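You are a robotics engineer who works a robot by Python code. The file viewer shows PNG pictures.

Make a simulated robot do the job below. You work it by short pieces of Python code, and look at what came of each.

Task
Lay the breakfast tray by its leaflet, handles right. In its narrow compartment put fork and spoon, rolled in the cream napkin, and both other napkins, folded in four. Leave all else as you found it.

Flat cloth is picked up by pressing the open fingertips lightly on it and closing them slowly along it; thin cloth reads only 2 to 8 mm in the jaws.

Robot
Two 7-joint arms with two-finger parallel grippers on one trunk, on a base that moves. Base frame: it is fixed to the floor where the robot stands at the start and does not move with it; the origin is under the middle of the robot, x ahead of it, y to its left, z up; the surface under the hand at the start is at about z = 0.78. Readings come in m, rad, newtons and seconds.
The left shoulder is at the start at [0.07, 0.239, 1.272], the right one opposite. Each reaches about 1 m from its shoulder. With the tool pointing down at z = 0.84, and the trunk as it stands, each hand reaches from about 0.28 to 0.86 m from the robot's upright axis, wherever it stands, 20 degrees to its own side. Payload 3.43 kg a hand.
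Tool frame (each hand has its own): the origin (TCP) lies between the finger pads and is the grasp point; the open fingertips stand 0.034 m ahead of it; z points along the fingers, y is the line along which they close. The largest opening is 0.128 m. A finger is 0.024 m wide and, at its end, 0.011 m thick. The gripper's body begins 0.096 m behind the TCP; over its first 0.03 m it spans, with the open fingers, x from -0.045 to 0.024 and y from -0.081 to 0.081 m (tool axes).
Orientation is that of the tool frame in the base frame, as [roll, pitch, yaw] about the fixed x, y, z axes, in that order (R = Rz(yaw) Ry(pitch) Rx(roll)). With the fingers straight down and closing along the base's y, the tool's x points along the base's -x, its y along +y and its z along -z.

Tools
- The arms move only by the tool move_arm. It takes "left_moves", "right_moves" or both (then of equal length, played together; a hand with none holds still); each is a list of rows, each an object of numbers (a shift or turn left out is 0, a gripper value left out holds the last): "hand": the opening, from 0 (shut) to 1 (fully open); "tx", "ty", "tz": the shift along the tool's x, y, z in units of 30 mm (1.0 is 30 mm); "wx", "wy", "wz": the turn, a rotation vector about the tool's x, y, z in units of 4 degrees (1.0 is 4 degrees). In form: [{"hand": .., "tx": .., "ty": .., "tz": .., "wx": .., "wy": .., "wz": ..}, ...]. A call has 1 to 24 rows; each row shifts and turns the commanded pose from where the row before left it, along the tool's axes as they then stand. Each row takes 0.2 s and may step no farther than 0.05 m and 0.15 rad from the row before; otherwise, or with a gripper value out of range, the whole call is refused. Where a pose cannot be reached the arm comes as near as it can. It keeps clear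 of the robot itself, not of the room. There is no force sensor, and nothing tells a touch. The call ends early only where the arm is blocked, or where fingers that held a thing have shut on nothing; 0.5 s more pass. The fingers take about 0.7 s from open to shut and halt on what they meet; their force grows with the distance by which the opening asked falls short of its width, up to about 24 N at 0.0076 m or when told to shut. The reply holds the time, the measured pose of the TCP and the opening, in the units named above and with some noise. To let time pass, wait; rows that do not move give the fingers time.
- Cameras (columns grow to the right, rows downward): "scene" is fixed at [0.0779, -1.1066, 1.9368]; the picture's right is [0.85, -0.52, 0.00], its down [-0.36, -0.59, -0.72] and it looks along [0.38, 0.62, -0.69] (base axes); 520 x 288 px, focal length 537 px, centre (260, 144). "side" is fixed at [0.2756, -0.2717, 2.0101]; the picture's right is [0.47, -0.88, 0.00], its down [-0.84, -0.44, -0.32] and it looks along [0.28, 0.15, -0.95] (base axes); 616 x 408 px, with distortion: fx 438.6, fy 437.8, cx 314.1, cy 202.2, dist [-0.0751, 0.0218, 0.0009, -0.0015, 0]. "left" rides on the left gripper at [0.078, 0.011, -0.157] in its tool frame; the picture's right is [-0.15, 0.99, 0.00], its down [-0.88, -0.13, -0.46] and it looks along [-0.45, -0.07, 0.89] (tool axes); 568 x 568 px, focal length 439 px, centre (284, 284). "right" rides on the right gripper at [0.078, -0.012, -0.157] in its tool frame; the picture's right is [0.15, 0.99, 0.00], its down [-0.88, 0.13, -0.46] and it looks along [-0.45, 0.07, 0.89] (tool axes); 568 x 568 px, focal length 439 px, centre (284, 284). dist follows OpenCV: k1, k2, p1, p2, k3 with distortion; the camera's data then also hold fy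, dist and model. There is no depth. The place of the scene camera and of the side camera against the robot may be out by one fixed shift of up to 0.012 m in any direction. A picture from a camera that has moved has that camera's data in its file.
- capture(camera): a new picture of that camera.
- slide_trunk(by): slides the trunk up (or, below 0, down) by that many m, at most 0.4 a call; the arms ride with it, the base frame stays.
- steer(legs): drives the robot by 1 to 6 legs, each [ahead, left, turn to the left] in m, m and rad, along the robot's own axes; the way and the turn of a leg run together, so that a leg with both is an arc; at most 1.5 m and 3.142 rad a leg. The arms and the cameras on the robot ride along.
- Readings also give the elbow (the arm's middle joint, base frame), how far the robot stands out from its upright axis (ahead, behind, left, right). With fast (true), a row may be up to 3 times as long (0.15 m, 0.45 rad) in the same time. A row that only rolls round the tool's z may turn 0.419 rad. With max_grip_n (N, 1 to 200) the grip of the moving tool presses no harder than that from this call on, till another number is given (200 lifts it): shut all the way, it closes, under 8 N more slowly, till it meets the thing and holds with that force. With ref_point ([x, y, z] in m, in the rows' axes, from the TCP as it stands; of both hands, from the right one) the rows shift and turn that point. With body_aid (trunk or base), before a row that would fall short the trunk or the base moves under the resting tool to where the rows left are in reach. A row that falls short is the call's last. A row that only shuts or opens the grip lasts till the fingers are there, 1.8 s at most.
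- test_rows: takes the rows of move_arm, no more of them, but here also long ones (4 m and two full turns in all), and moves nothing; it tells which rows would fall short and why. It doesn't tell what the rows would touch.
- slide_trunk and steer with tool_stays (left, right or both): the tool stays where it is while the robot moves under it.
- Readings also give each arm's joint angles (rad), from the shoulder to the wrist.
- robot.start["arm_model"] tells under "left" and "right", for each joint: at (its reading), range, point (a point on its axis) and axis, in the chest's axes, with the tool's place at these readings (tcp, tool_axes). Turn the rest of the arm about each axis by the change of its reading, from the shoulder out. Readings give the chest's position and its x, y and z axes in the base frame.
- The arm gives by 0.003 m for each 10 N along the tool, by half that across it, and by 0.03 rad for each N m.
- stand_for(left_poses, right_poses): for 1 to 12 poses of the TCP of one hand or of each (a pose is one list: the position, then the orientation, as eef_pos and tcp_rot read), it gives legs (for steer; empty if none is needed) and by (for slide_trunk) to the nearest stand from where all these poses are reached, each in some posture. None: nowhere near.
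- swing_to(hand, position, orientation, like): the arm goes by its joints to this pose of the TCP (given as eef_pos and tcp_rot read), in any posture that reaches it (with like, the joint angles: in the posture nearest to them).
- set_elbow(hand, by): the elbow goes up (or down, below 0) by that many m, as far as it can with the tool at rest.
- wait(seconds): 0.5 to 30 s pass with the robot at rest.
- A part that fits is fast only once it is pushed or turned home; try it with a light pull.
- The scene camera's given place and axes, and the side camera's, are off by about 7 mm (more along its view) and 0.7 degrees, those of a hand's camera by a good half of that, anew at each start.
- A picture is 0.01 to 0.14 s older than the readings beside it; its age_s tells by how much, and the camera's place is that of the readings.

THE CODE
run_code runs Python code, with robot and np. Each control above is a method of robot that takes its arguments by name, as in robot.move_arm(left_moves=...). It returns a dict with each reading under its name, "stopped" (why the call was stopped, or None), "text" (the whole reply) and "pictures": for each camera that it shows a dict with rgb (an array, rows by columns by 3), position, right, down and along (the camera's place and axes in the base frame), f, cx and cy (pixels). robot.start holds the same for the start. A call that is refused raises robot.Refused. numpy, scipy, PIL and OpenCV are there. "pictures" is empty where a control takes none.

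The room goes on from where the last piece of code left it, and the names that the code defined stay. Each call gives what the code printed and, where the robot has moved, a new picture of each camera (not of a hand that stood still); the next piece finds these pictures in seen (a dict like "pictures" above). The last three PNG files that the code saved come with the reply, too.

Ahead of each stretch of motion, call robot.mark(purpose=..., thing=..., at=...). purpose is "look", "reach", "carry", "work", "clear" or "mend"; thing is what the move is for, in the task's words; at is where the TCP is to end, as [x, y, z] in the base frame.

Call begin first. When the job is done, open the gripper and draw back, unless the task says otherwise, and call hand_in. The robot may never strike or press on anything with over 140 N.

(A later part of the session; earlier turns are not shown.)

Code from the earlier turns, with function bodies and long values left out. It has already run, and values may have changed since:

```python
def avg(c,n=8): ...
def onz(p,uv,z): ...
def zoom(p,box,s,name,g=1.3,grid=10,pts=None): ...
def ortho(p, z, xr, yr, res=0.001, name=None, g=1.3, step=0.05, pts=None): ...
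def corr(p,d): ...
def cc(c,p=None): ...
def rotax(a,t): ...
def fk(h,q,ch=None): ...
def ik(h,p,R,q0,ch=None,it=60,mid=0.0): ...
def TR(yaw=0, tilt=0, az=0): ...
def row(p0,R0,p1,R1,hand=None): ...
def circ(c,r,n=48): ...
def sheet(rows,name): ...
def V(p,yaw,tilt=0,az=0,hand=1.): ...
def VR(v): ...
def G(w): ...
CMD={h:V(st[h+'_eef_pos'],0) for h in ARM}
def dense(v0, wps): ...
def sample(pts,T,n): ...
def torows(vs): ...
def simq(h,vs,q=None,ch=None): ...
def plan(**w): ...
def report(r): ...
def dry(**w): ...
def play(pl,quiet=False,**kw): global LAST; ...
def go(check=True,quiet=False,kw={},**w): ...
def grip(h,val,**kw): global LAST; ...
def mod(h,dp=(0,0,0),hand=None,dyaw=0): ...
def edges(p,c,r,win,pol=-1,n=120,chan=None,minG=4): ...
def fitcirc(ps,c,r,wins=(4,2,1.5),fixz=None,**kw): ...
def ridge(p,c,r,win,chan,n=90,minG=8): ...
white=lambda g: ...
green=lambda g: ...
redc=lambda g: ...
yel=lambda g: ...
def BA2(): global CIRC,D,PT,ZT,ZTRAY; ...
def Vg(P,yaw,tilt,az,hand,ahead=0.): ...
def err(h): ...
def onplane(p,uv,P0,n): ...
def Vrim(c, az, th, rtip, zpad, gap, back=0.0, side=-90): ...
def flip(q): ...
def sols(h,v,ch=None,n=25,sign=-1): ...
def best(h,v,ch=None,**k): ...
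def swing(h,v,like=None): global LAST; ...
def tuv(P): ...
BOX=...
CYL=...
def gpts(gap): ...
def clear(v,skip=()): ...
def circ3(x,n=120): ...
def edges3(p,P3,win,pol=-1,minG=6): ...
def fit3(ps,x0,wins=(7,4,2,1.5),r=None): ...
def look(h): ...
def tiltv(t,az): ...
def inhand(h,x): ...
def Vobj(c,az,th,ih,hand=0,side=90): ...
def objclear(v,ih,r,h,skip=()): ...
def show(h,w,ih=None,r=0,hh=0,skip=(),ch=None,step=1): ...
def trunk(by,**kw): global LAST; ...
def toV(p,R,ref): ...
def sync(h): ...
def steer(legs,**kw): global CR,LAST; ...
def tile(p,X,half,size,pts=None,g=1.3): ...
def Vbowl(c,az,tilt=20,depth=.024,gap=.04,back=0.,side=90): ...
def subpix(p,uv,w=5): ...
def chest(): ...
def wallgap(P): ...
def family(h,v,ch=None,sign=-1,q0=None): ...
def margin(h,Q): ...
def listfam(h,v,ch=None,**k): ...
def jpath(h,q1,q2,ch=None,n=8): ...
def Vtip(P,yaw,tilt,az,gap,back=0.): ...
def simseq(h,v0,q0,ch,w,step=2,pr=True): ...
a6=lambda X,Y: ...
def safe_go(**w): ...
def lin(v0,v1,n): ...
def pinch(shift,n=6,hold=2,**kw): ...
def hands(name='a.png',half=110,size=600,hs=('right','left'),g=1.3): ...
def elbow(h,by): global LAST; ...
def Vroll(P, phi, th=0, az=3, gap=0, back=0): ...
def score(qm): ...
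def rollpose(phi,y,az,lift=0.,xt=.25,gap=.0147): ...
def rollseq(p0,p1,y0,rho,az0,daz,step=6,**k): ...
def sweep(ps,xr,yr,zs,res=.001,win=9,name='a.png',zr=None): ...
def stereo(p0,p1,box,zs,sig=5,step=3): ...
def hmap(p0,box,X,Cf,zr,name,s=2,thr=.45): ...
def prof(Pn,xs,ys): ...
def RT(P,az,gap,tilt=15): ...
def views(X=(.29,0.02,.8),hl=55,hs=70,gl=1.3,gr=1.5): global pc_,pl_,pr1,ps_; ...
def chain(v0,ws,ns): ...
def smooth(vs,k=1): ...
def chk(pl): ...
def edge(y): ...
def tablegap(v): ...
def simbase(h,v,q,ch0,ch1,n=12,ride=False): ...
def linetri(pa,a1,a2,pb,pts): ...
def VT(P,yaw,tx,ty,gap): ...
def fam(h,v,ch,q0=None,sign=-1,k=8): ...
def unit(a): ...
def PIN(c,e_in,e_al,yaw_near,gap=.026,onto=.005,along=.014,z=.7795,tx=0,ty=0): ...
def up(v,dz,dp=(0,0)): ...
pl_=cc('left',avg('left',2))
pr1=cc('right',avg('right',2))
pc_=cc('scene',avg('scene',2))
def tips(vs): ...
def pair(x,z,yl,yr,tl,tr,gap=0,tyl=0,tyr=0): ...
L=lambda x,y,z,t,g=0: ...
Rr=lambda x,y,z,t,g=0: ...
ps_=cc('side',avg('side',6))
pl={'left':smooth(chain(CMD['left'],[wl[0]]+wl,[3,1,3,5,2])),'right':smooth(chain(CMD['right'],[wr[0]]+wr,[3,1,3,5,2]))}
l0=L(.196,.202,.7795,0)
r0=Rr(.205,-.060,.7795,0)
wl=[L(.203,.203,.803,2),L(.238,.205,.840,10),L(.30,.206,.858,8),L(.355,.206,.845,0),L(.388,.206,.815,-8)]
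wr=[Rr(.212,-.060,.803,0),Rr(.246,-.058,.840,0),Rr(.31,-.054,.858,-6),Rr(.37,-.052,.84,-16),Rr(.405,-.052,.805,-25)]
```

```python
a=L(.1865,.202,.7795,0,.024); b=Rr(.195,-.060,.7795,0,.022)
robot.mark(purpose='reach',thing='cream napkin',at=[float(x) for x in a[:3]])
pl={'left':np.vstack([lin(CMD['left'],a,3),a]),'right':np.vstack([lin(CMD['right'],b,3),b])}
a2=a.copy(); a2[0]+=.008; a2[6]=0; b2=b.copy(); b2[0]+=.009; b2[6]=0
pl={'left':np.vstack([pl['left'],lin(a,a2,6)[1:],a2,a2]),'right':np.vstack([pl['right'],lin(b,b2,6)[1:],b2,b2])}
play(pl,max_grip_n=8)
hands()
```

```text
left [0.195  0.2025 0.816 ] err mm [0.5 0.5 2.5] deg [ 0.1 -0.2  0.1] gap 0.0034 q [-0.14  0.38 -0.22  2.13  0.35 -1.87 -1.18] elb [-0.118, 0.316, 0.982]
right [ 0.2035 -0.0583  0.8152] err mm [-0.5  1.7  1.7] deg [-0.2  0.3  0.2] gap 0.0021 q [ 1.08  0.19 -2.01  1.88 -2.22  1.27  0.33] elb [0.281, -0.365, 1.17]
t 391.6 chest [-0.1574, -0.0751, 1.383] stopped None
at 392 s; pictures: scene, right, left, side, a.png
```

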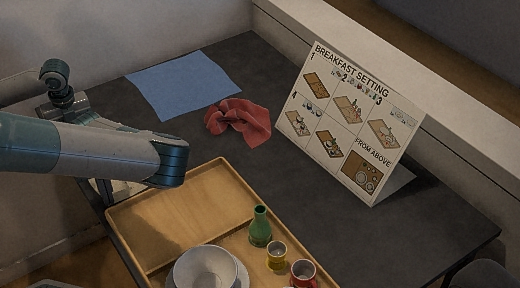

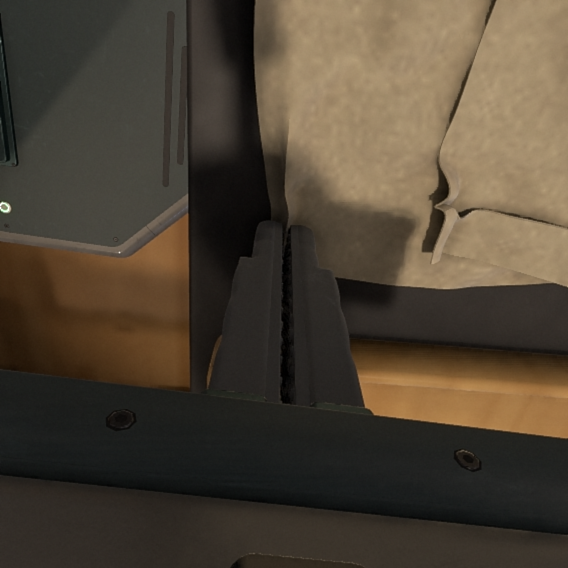

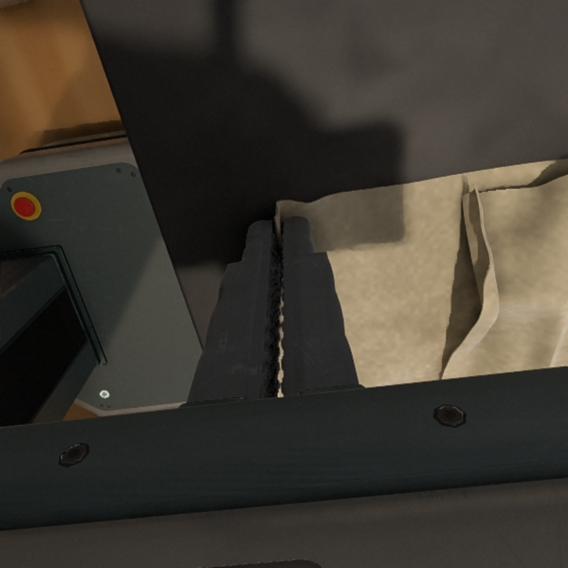

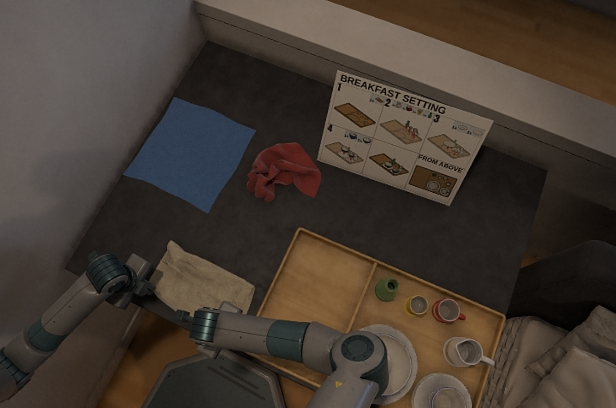

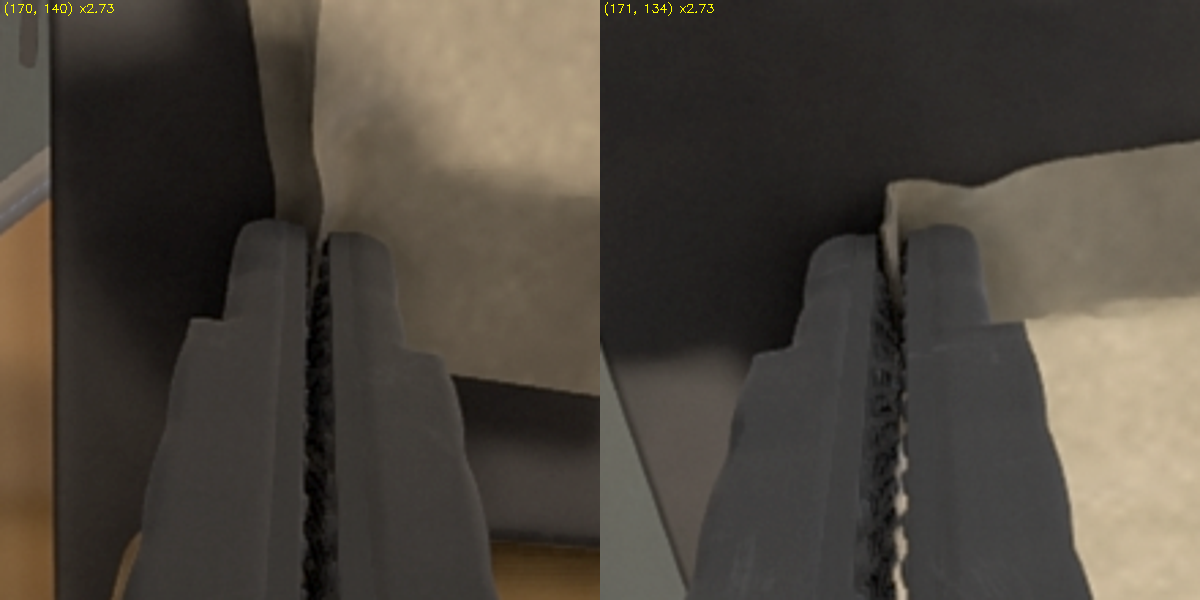

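```python
wl=[L(.202,.203,.803,3),L(.238,.205,.838,11),L(.30,.206,.855,11),L(.350,.206,.842,4),L(.375,.206,.820,-2)]
wr=[Rr(.212,-.060,.803,0),Rr(.246,-.058,.838,0),Rr(.31,-.054,.855,-5),Rr(.362,-.052,.838,-12),Rr(.388,-.052,.814,-18)]
pl={'left':smooth(chain(CMD['left'],wl,[2,3,4,4,3])),'right':smooth(chain(CMD['right'],wr,[2,3,4,4,3]))}
if chk(pl):
    robot.mark(purpose='work',thing='cream napkin',at=[float(a) for a in wl[-1][:3]])
    play(pl)
    views((.33,.08,.79),hl=70,hs=60)
    ortho(ps_,.79,(.2,.48),(-.1,.26),.0004,'b.png',1.9,.02)
```

```text
every row is in reach
left ik 0.0002 q [ 0.33  0.31 -0.26  1.69  0.41 -1.95 -1.27] dq 0.07 wall 0.144 step 0.016 0.047 ('wall', 202.1, 'zf', 0.8362, 'zb', 0.9525) zb 0.9095
right ik 0.0002 q [ 1.17  0.07 -1.79  1.07 -1.53  1.33 -0.57] dq 0.11 wall 0.805 step 0.017 0.035 ('rim3', 22.1, 'zf', 0.8127, 'zb', 0.9179) zb 0.9095
left [0.3766 0.2064 0.8541] err mm [0.4 0.4 0.1] deg [-0.1 -0.1 -0.1] gap 0.0019 q [ 0.31  0.31 -0.25  1.71  0.41 -1.96 -1.27] elb [0.065, 0.289, 1.002]
right [ 0.3991 -0.0495  0.8459] err mm [ 0.6  2.5 -0.4] deg [-0.1 -0.2  0.3] gap 0.0021 q [ 1.17  0.08 -1.79  1.09 -1.55  1.33 -0.54] elb [0.304, -0.314, 1.209]
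t 395.9 chest [-0.1542, -0.0744, 1.3822] stopped None
at 396 s; pictures: scene, right, left, side, a.png, b.png
```

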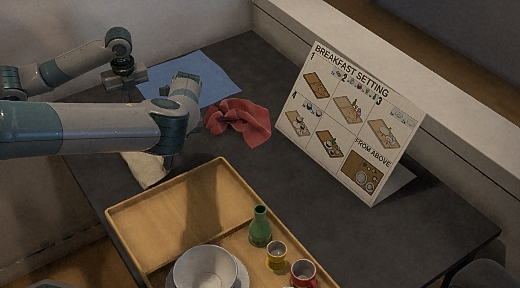

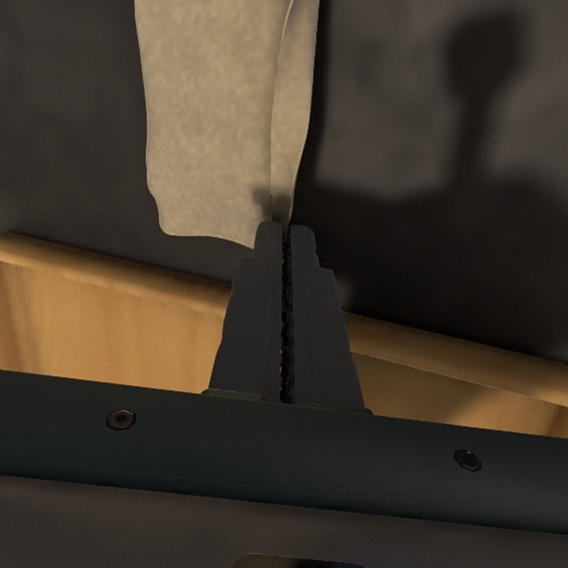

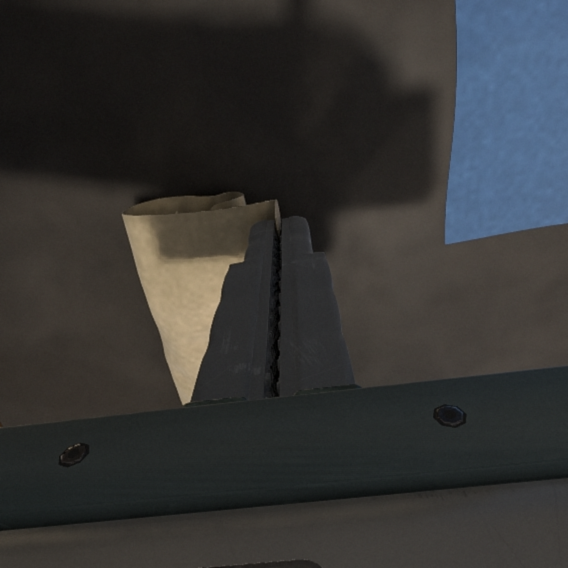

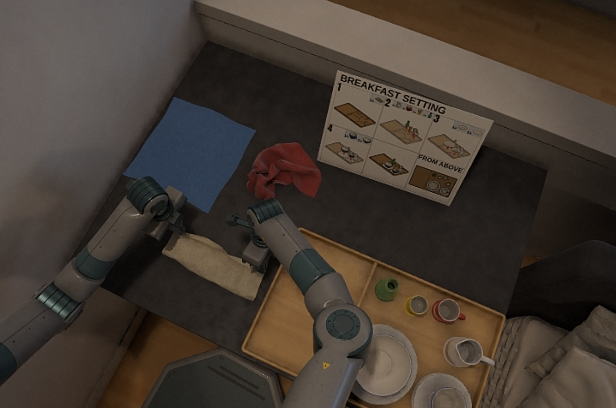

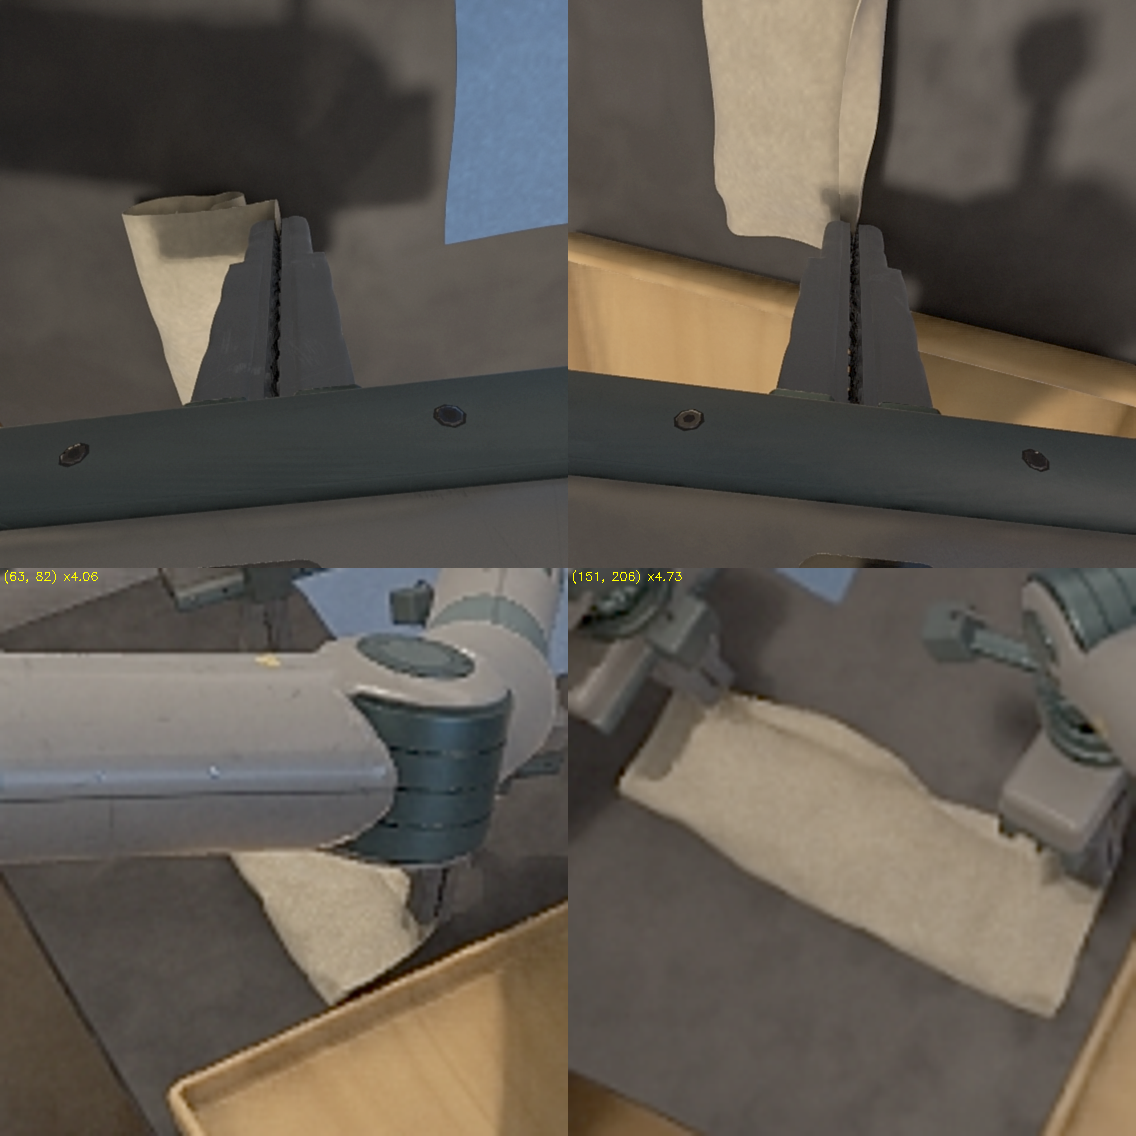

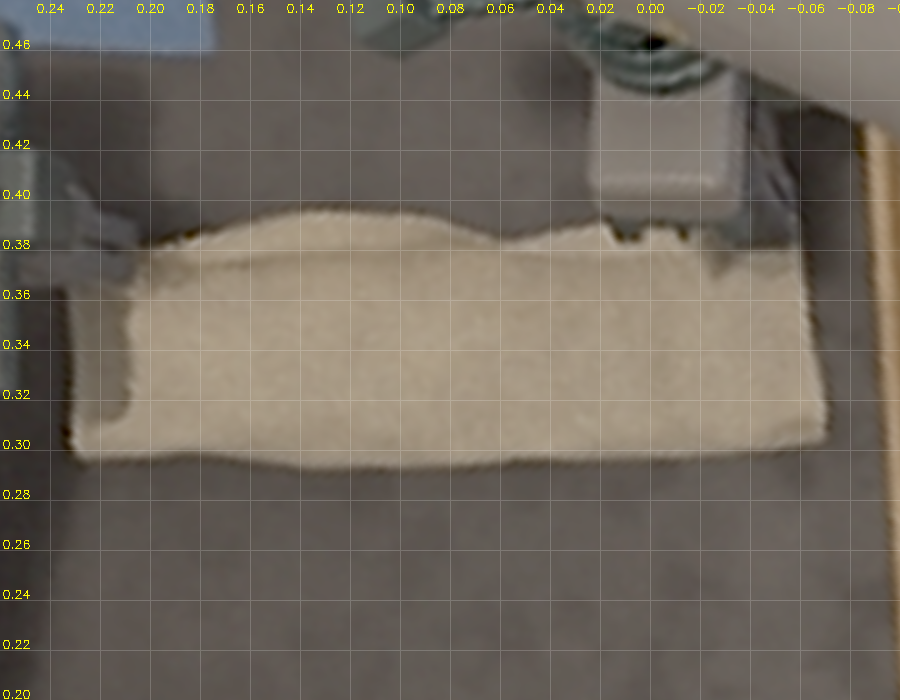

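```python
zoom(pl_,(110,170,300,260),6,'b.png',2.0,10)
for uv in [(243,193),(122,214),(135,205),(190,196),(275,200)]: print('L',uv,[onz(pl_,uv,z).round(4) for z in (.78,.79,.80)])
zoom(pc_,(110,140,185,195),12,'c.png',1.5,10)
```

```text
L (243, 193) [array([0.3554, 0.2202, 0.78  ]), array([0.357 , 0.2228, 0.79  ]), array([0.3586, 0.2254, 0.8   ])]
L (122, 214) [array([0.2878, 0.2173, 0.78  ]), array([0.2924, 0.22  , 0.79  ]), array([0.297 , 0.2227, 0.8   ])]
L (135, 205) [array([0.2963, 0.2212, 0.78  ]), array([0.3006, 0.2238, 0.79  ]), array([0.3048, 0.2263, 0.8   ])]
L (190, 196) [array([0.3271, 0.2222, 0.78  ]), array([0.3299, 0.2247, 0.79  ]), array([0.3328, 0.2272, 0.8   ])]
L (275, 200) [array([0.3716, 0.2143, 0.78  ]), array([0.3725, 0.2171, 0.79  ]), array([0.3734, 0.22  , 0.8   ])]
at 396 s; pictures: b.png, c.png
```

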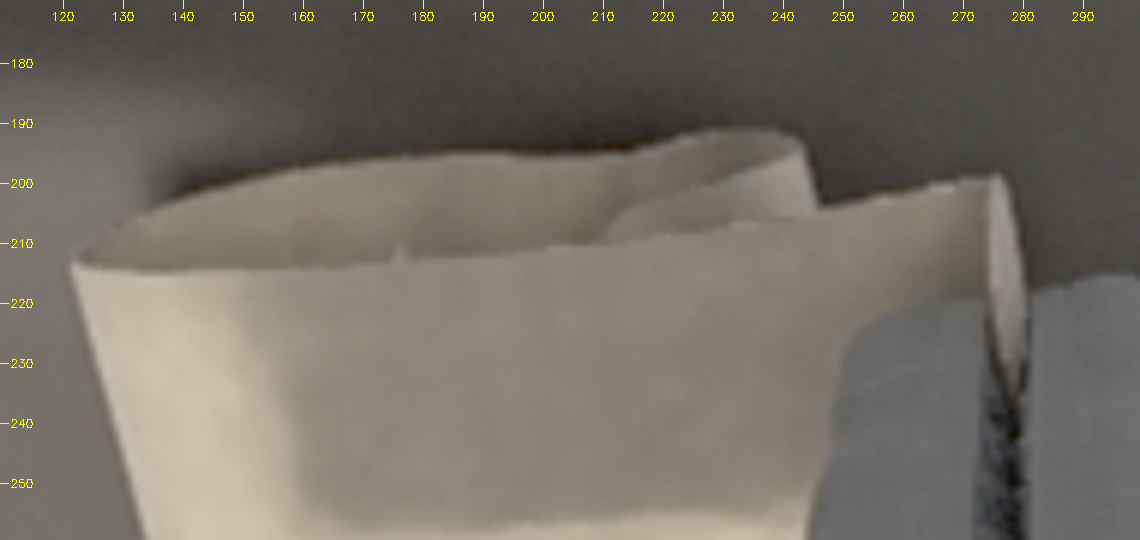

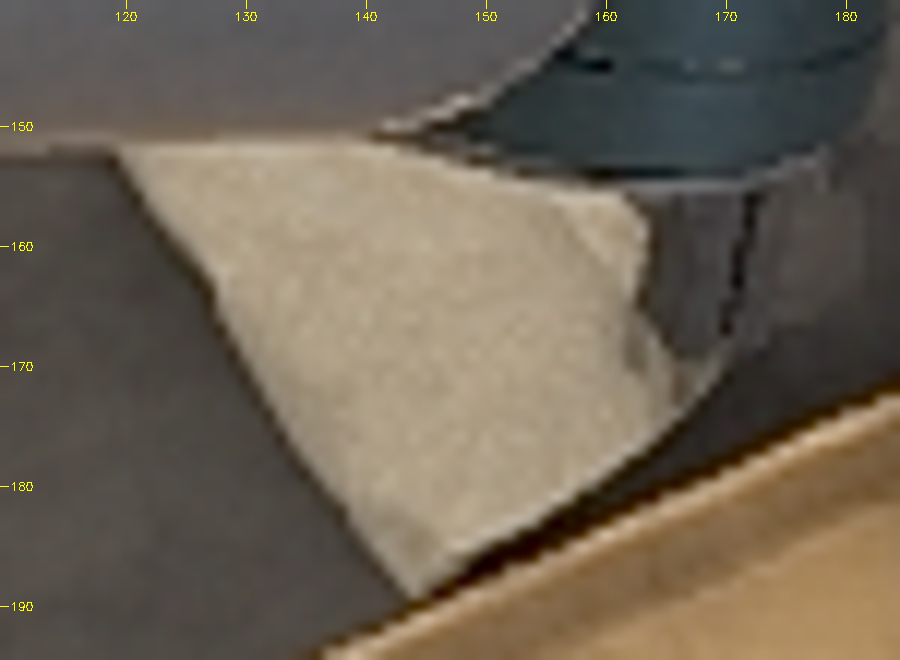

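```python
wl=[L(.381,.206,.798,-2),L(.389,.206,.798,-1,.022),L(.390,.206,.799,-1,.022),L(.404,.210,.826,7,.024),L(.45,.265,.875,30,.026)]
wr=[Rr(.403,-.052,.793,-18),Rr(.411,-.052,.793,-17,.022),Rr(.412,-.052,.794,-17,.022),Rr(.422,-.048,.828,-10,.026),Rr(.335,.055,.865,0,.08)]
ns=[3,3,1,3,7]
pl={'left':smooth(chain(CMD['left'],wl,ns)),'right':smooth(chain(CMD['right'],wr,ns))}
if chk(pl):
    robot.mark(purpose='work',thing='cream napkin',at=[float(a) for a in wr[0][:3]])
    play({h:v[:4] for h,v in pl.items()},quiet=True)
    robot.mark(purpose='reach',thing='fork and spoon rolled in the cream napkin',at=[float(a) for a in wr[-1][:3]])
    play({h:v[3:] for h,v in pl.items()})
    views((.33,.08,.79),hl=70,hs=60)
    ortho(pr1,.79,(.24,.46),(-.1,.26),.0004,'b.png',1.5,.02)
```

```text
every row is in reach
left ik 0.0002 q [ 0.16  0.42 -0.13  1.92  0.34 -1.48 -1.32] dq 0.06 wall 0.139 step 0.011 0.057 ('wall', 150.6, 'zf', 0.8651, 'zb', 0.9556) zb 0.9261
right ik 0.0002 q [ 1.26 -0.03 -1.87  1.48 -1.86  1.27  0.04] dq 0.08 wall 0.76 step 0.021 0.041 ('rim3', 19.4, 'zf', 0.7892, 'zb', 0.8987) zb 0.8974
left [0.4336 0.266  0.9042] err mm [ 0.6  1.  -0.2] deg [-0.1  0.1 -0.2] gap 0.0258 q [ 0.16  0.42 -0.13  1.93  0.35 -1.48 -1.33] elb [0.001, 0.336, 0.999]
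right [0.3356 0.057  0.8988] err mm [ 0.6  2.  -0.2] deg [-0.2  0.   0.1] gap 0.08 q [ 1.28 -0.04 -1.88  1.48 -1.86  1.26  0.05] elb [0.317, -0.263, 1.249]
t 400.3 chest [-0.1552, -0.0731, 1.3818] stopped None
at 400 s; pictures: scene, right, left, side, a.png, b.png
```

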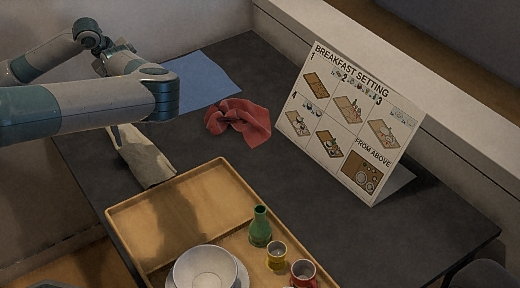

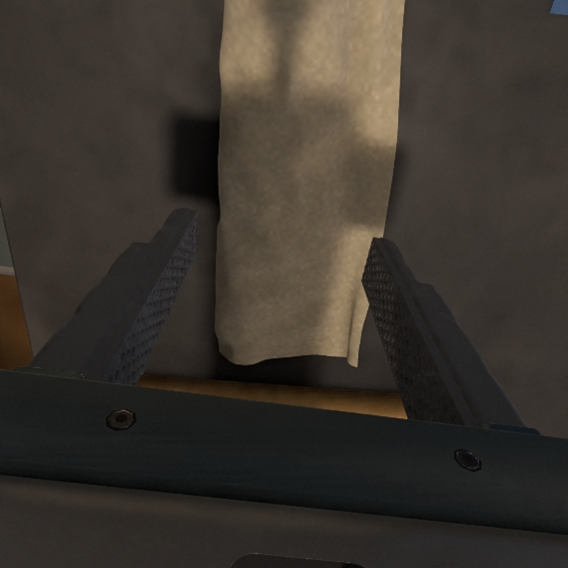

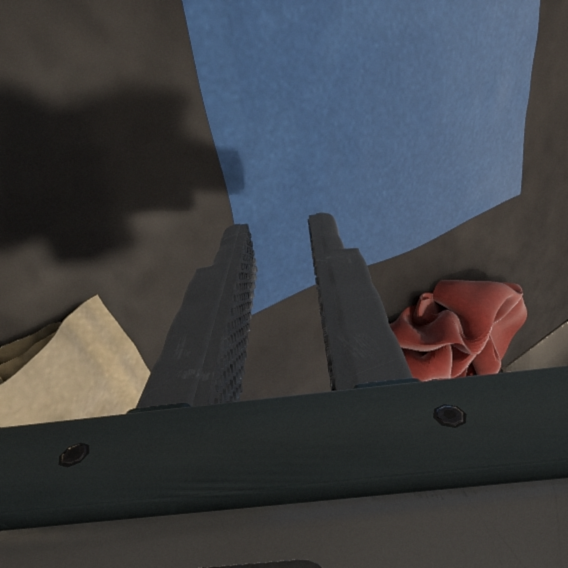

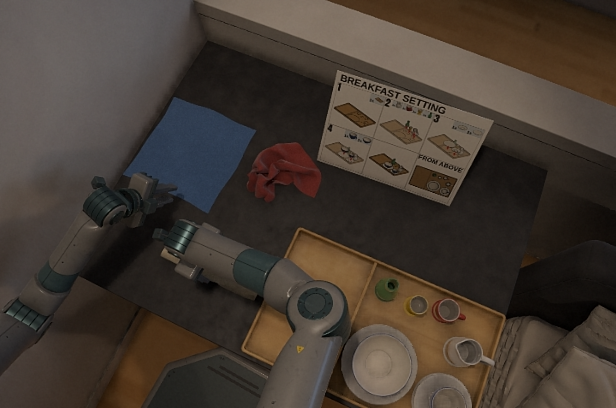

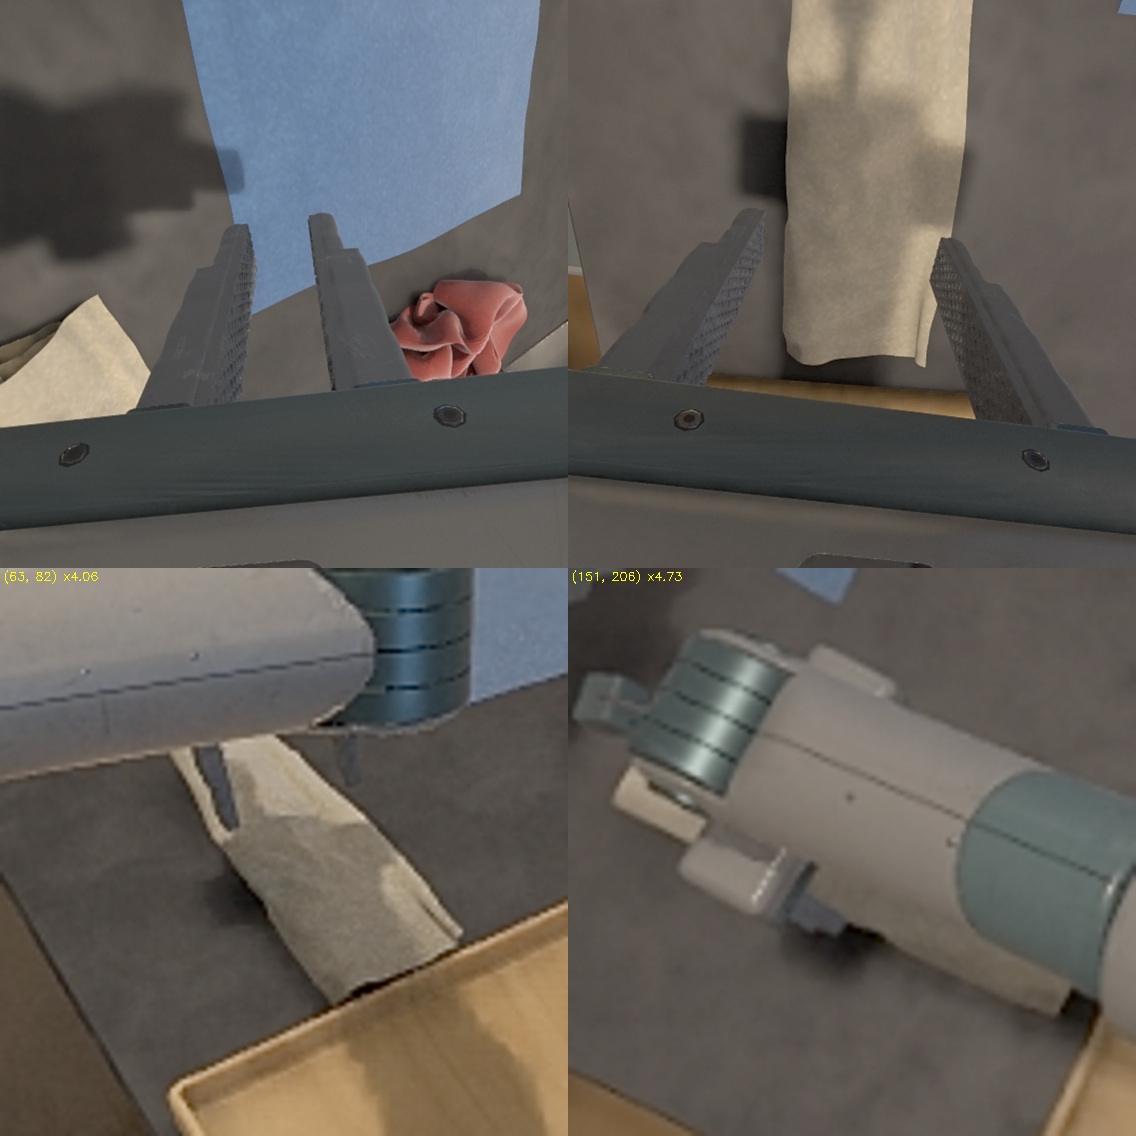

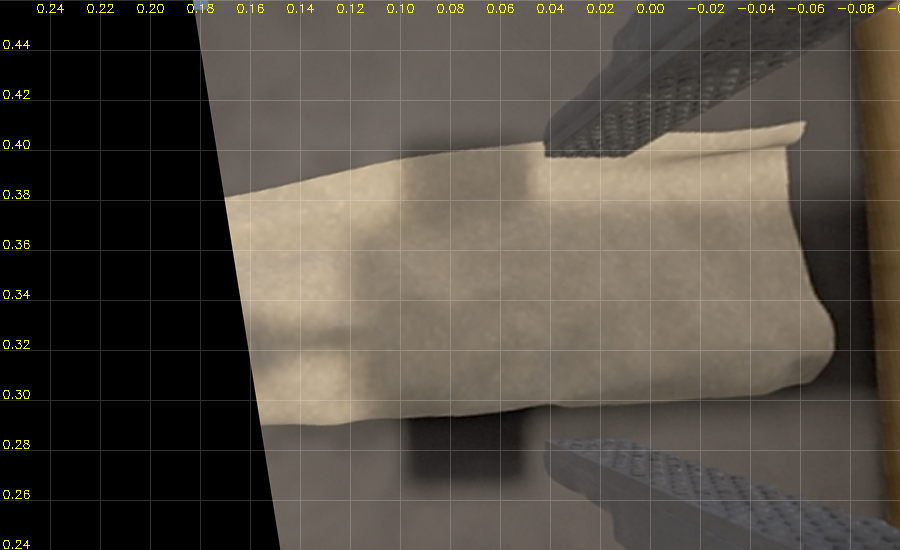

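```python
print(CYL,BOX)
pr1=cc('right',avg('right',6)); pc_=cc('scene',avg('scene',8)); pl_=cc('left',avg('left',4))
zoom(pc_,(100,110,190,195),11,'c.png',1.6,10)
zoom(pl_,(0,270,170,430),6,'b.png',1.6,10)
```

```text
{'jug': (0.4423, -0.6222, 0.04, 0.887), 'spout': (0.44, -0.59, 0.012, 0.885), 'rcup': (0.521, -0.544, 0.032, 0.842), 'egg': (0.497, -0.469, 0.025, 0.848), 'vase': (0.501, -0.38, 0.03, 0.86), 'vneck': (0.501, -0.38, 0.017, 0.901), 'bcup': (0.303, -0.633, 0.044, 0.854), 'saucer': (0.303, -0.632, 0.0747, 0.807), 'plate': (0.318, -0.4443, 0.1, 0.8065), 'bowl': (0.3165, -0.444, 0.074, 0.861)} [((0.53, 0.542), (-0.74, -0.111), 0.809), ((0.17, 0.182), (-0.74, -0.111), 0.809), ((0.17, 0.542), (-0.741, -0.729), 0.809), ((0.17, 0.542), (-0.122, -0.11), 0.809), ((0.17, 0.542), (-0.359, -0.351), 0.805)]
at 400 s; pictures: c.png, b.png
```

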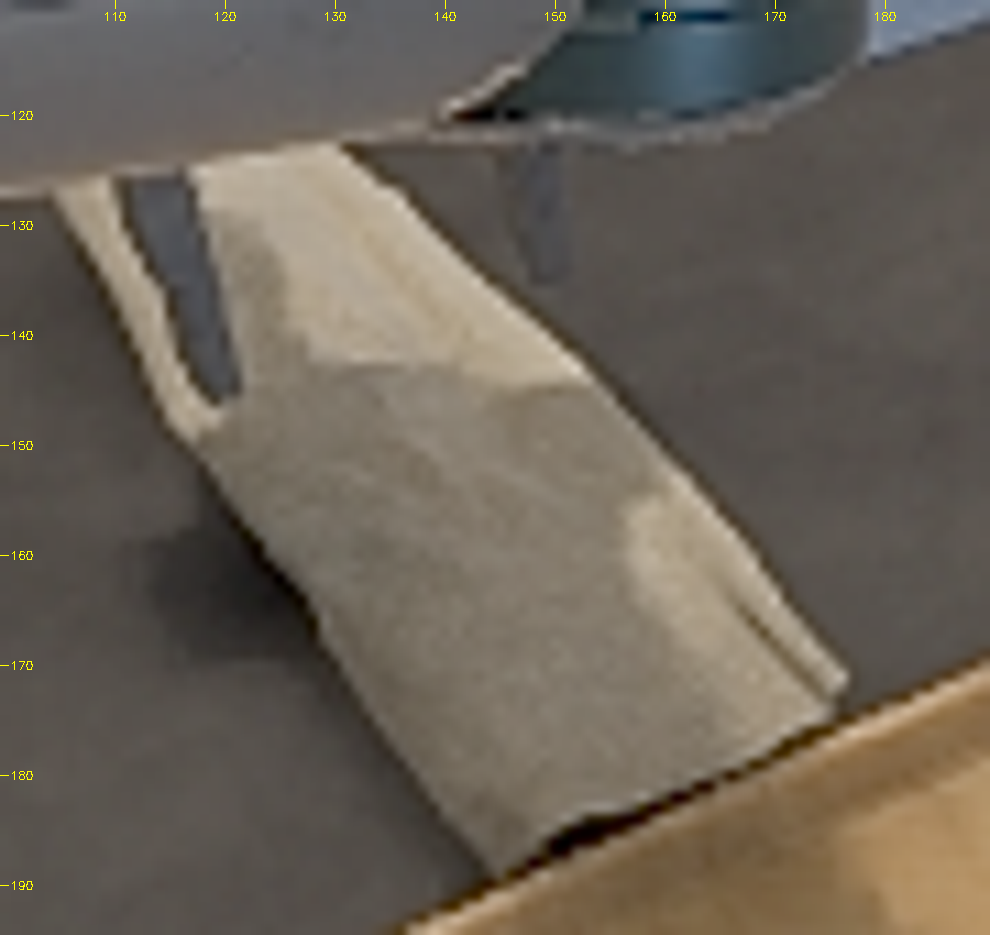

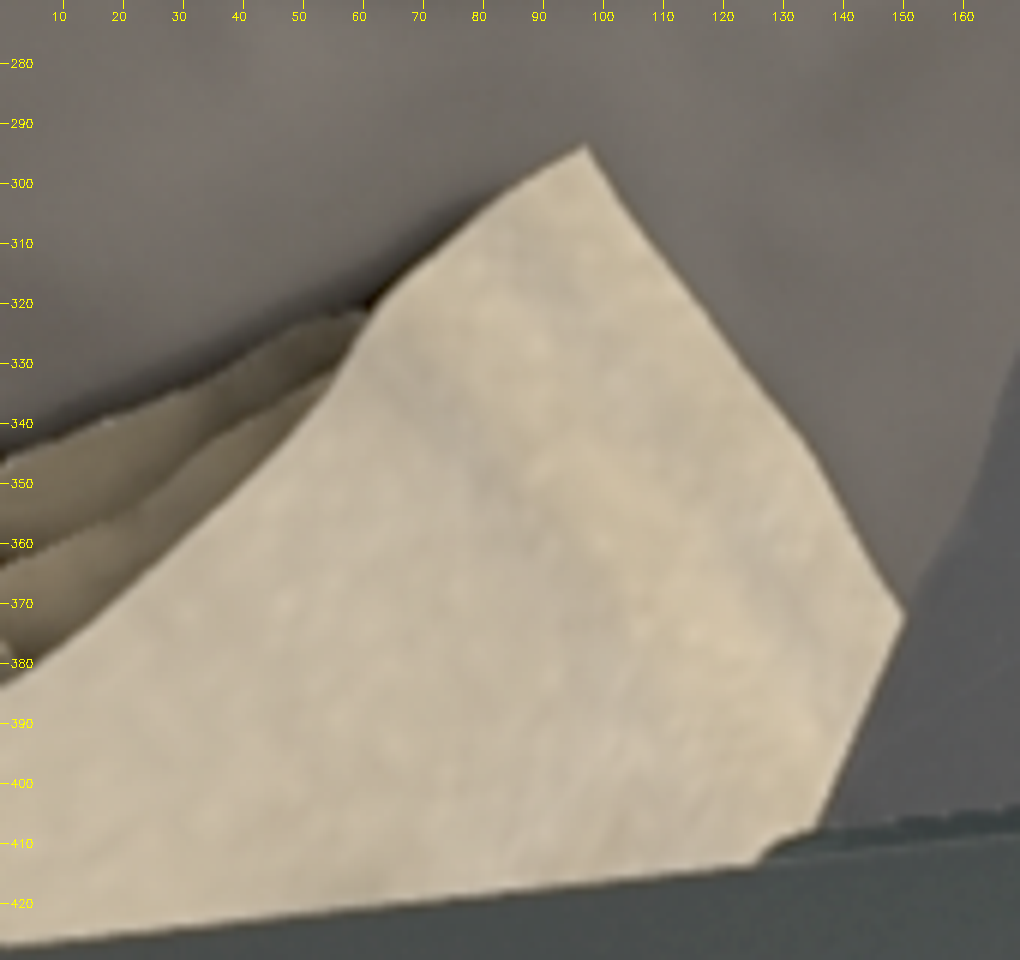

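```python
g0=Rr(.323,.083,.818,0,.078); g1=Rr(.323,.083,.782,0,.076); g2=Rr(.319,.083,.782,0,.030)
robot.mark(purpose='reach',thing='fork and spoon rolled in the cream napkin',at=[float(a) for a in g1[:3]])
pl={'right':np.vstack([smooth(chain(CMD['right'],[g0,g1],[3,4])),lin(g1,g2,6)[1:]])}
if chk(pl):
    play(pl,max_grip_n=4)
    views((.33,.08,.79),hl=70,hs=60)
```

```text
every row is in reach
right ik 0.0001 q [ 1.14 -0.13 -1.95  1.28 -1.92  1.17 -0.  ] dq 0.04 wall 0.716 step 0.019 0.0 ('rim3', 141.8, 'zf', 0.867, 'zb', 0.995) zb 0.912
left [0.4338 0.2657 0.9042] err mm [ 0.8  0.7 -0.2] deg [-0.1  0.  -0.2] gap 0.0258 q [ 0.16  0.42 -0.13  1.93  0.34 -1.48 -1.32] elb [0.001, 0.336, 0.999]
right [0.3189 0.0849 0.8155] err mm [-0.1  1.9 -0.5] deg [-0.3  0.   0.2] gap 0.0286 q [ 1.14 -0.14 -1.95  1.27 -1.93  1.18  0.  ] elb [0.287, -0.222, 1.194]
t 406.3 chest [-0.1549, -0.0734, 1.3818] stopped None
at 407 s; pictures: scene, right, side, a.png
```

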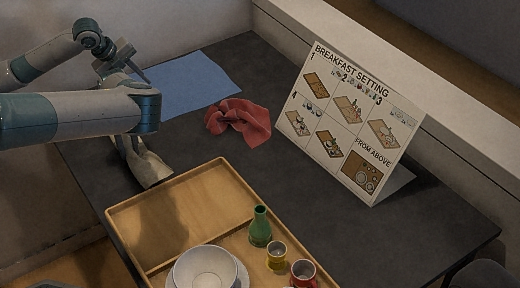

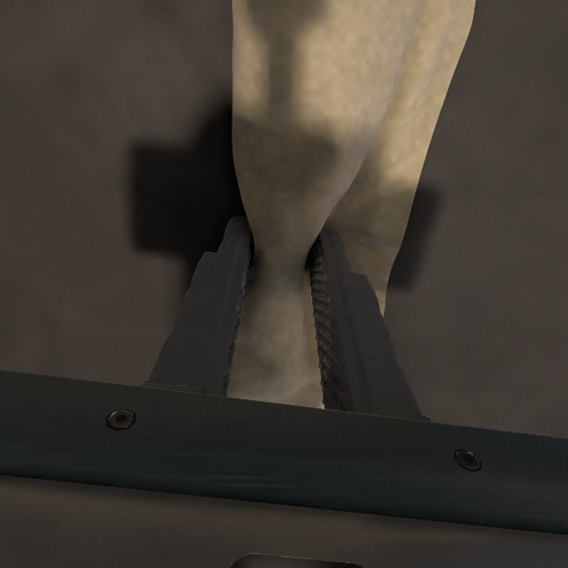

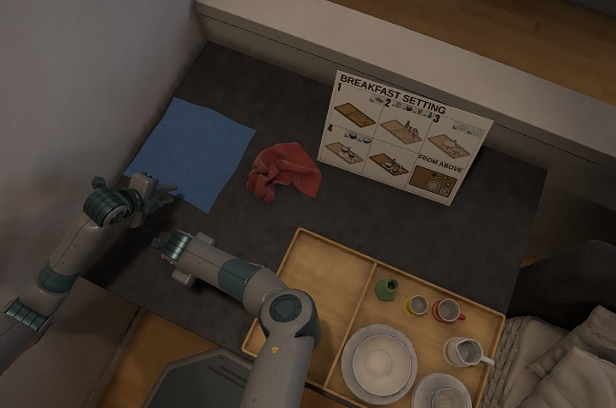

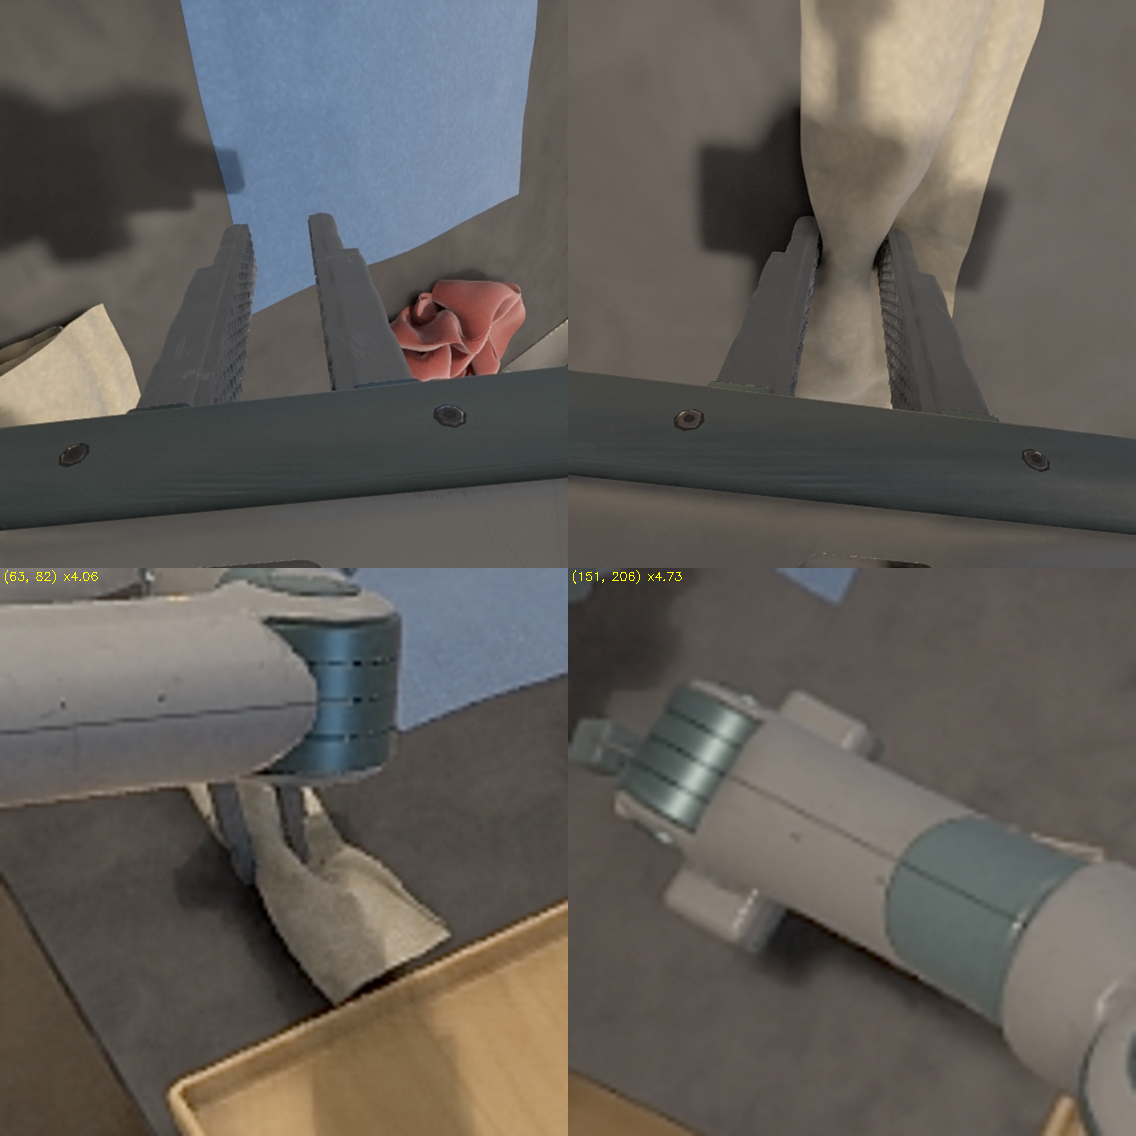

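```python
g3=Rr(.319,.083,.782,0,.008)
play({'right':np.vstack([lin(CMD['right'],g3,5),g3,g3])},max_grip_n=4)
hands(hs=('right',),half=160,size=800)
```

```text
left [0.4338 0.2657 0.9042] err mm [ 0.8  0.7 -0.2] deg [-0.1  0.  -0.2] gap 0.0258 q [ 0.16  0.42 -0.13  1.93  0.34 -1.48 -1.32] elb [0.001, 0.336, 0.999]
right [0.3195 0.0848 0.8161] err mm [0.5 1.8 0.1] deg [-0.2  0.1  0.2] gap 0.0095 q [ 1.14 -0.14 -1.95  1.27 -1.92  1.18  0.  ] elb [0.287, -0.222, 1.195]
t 414.9 chest [-0.155, -0.0735, 1.3818] stopped None
at 415 s; pictures: scene, right, side, a.png
```

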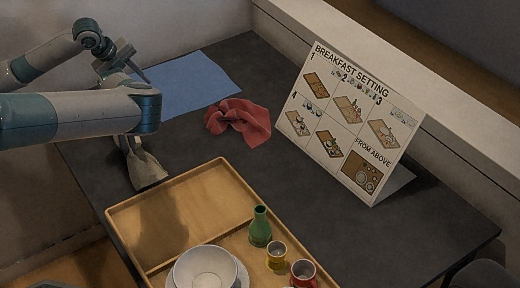

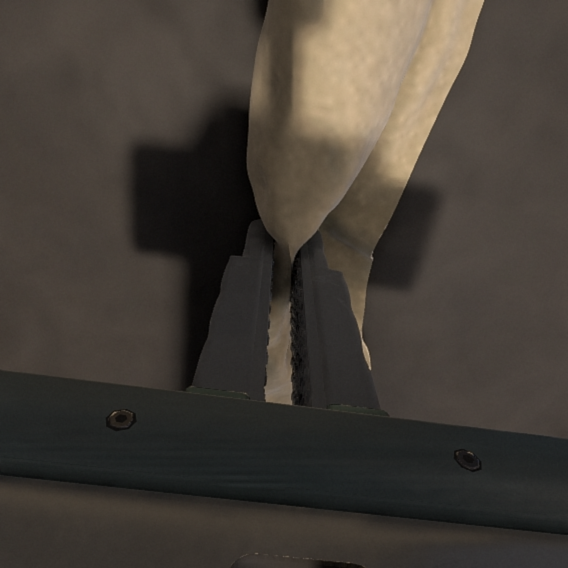

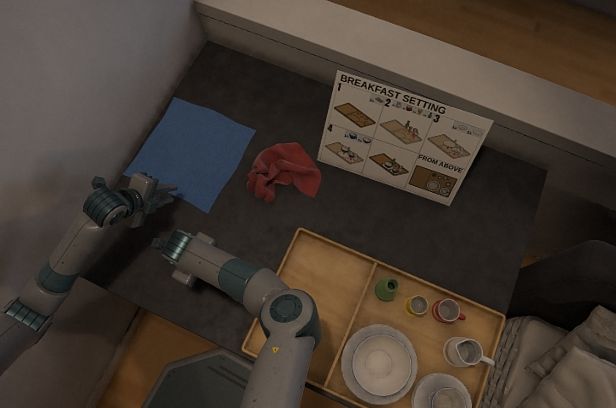

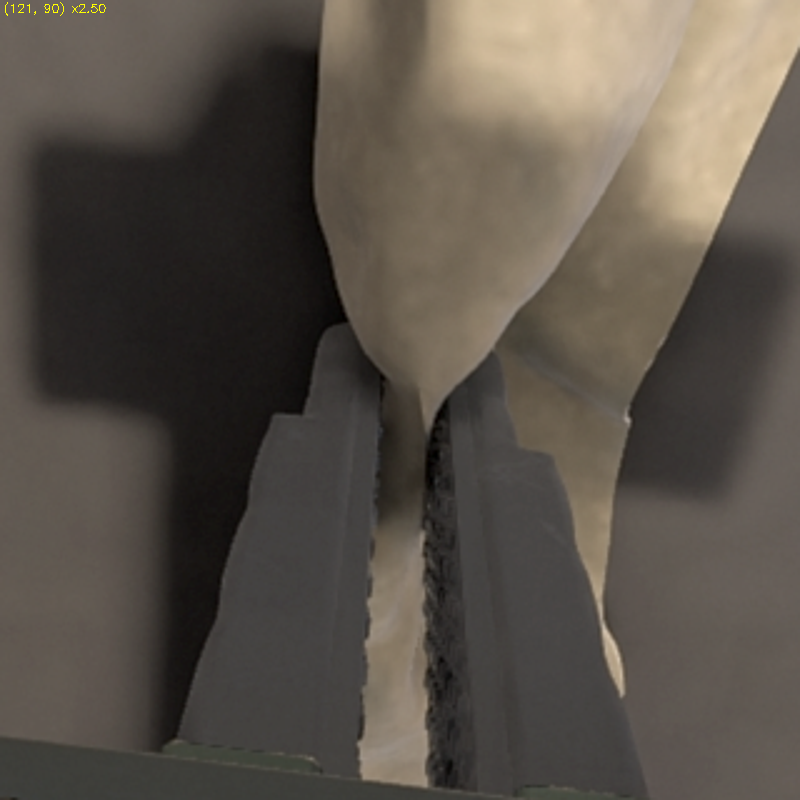

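```python
g4=Rr(.319,.083,.782,0,0); g5=Rr(.322,.078,.845,0,0)
robot.mark(purpose='carry',thing='fork and spoon rolled in the cream napkin',at=[float(a) for a in g5[:3]])
vs=np.vstack([CMD['right'],g4,g4+(g5-g4)*np.array([.05,.17,.35,.58,.8,.94,1])[:,None]])
play({'right':vs},max_grip_n=4)
views((.33,.08,.82),hl=60,hs=60)
```

```text
left [0.4338 0.2658 0.9041] err mm [ 0.8  0.8 -0.3] deg [-0.1  0.  -0.2] gap 0.0258 q [ 0.16  0.42 -0.13  1.93  0.35 -1.48 -1.32] elb [0.001, 0.336, 0.999]
right [0.3222 0.0802 0.8785] err mm [ 0.2  2.2 -0.5] deg [-0.2  0.1  0.2] gap 0.0092 q [ 1.23 -0.1  -1.89  1.42 -1.88  1.25  0.06] elb [0.307, -0.239, 1.232]
t 417.6 chest [-0.1547, -0.0734, 1.3818] stopped None
at 419 s; pictures: scene, right, side, a.png
```

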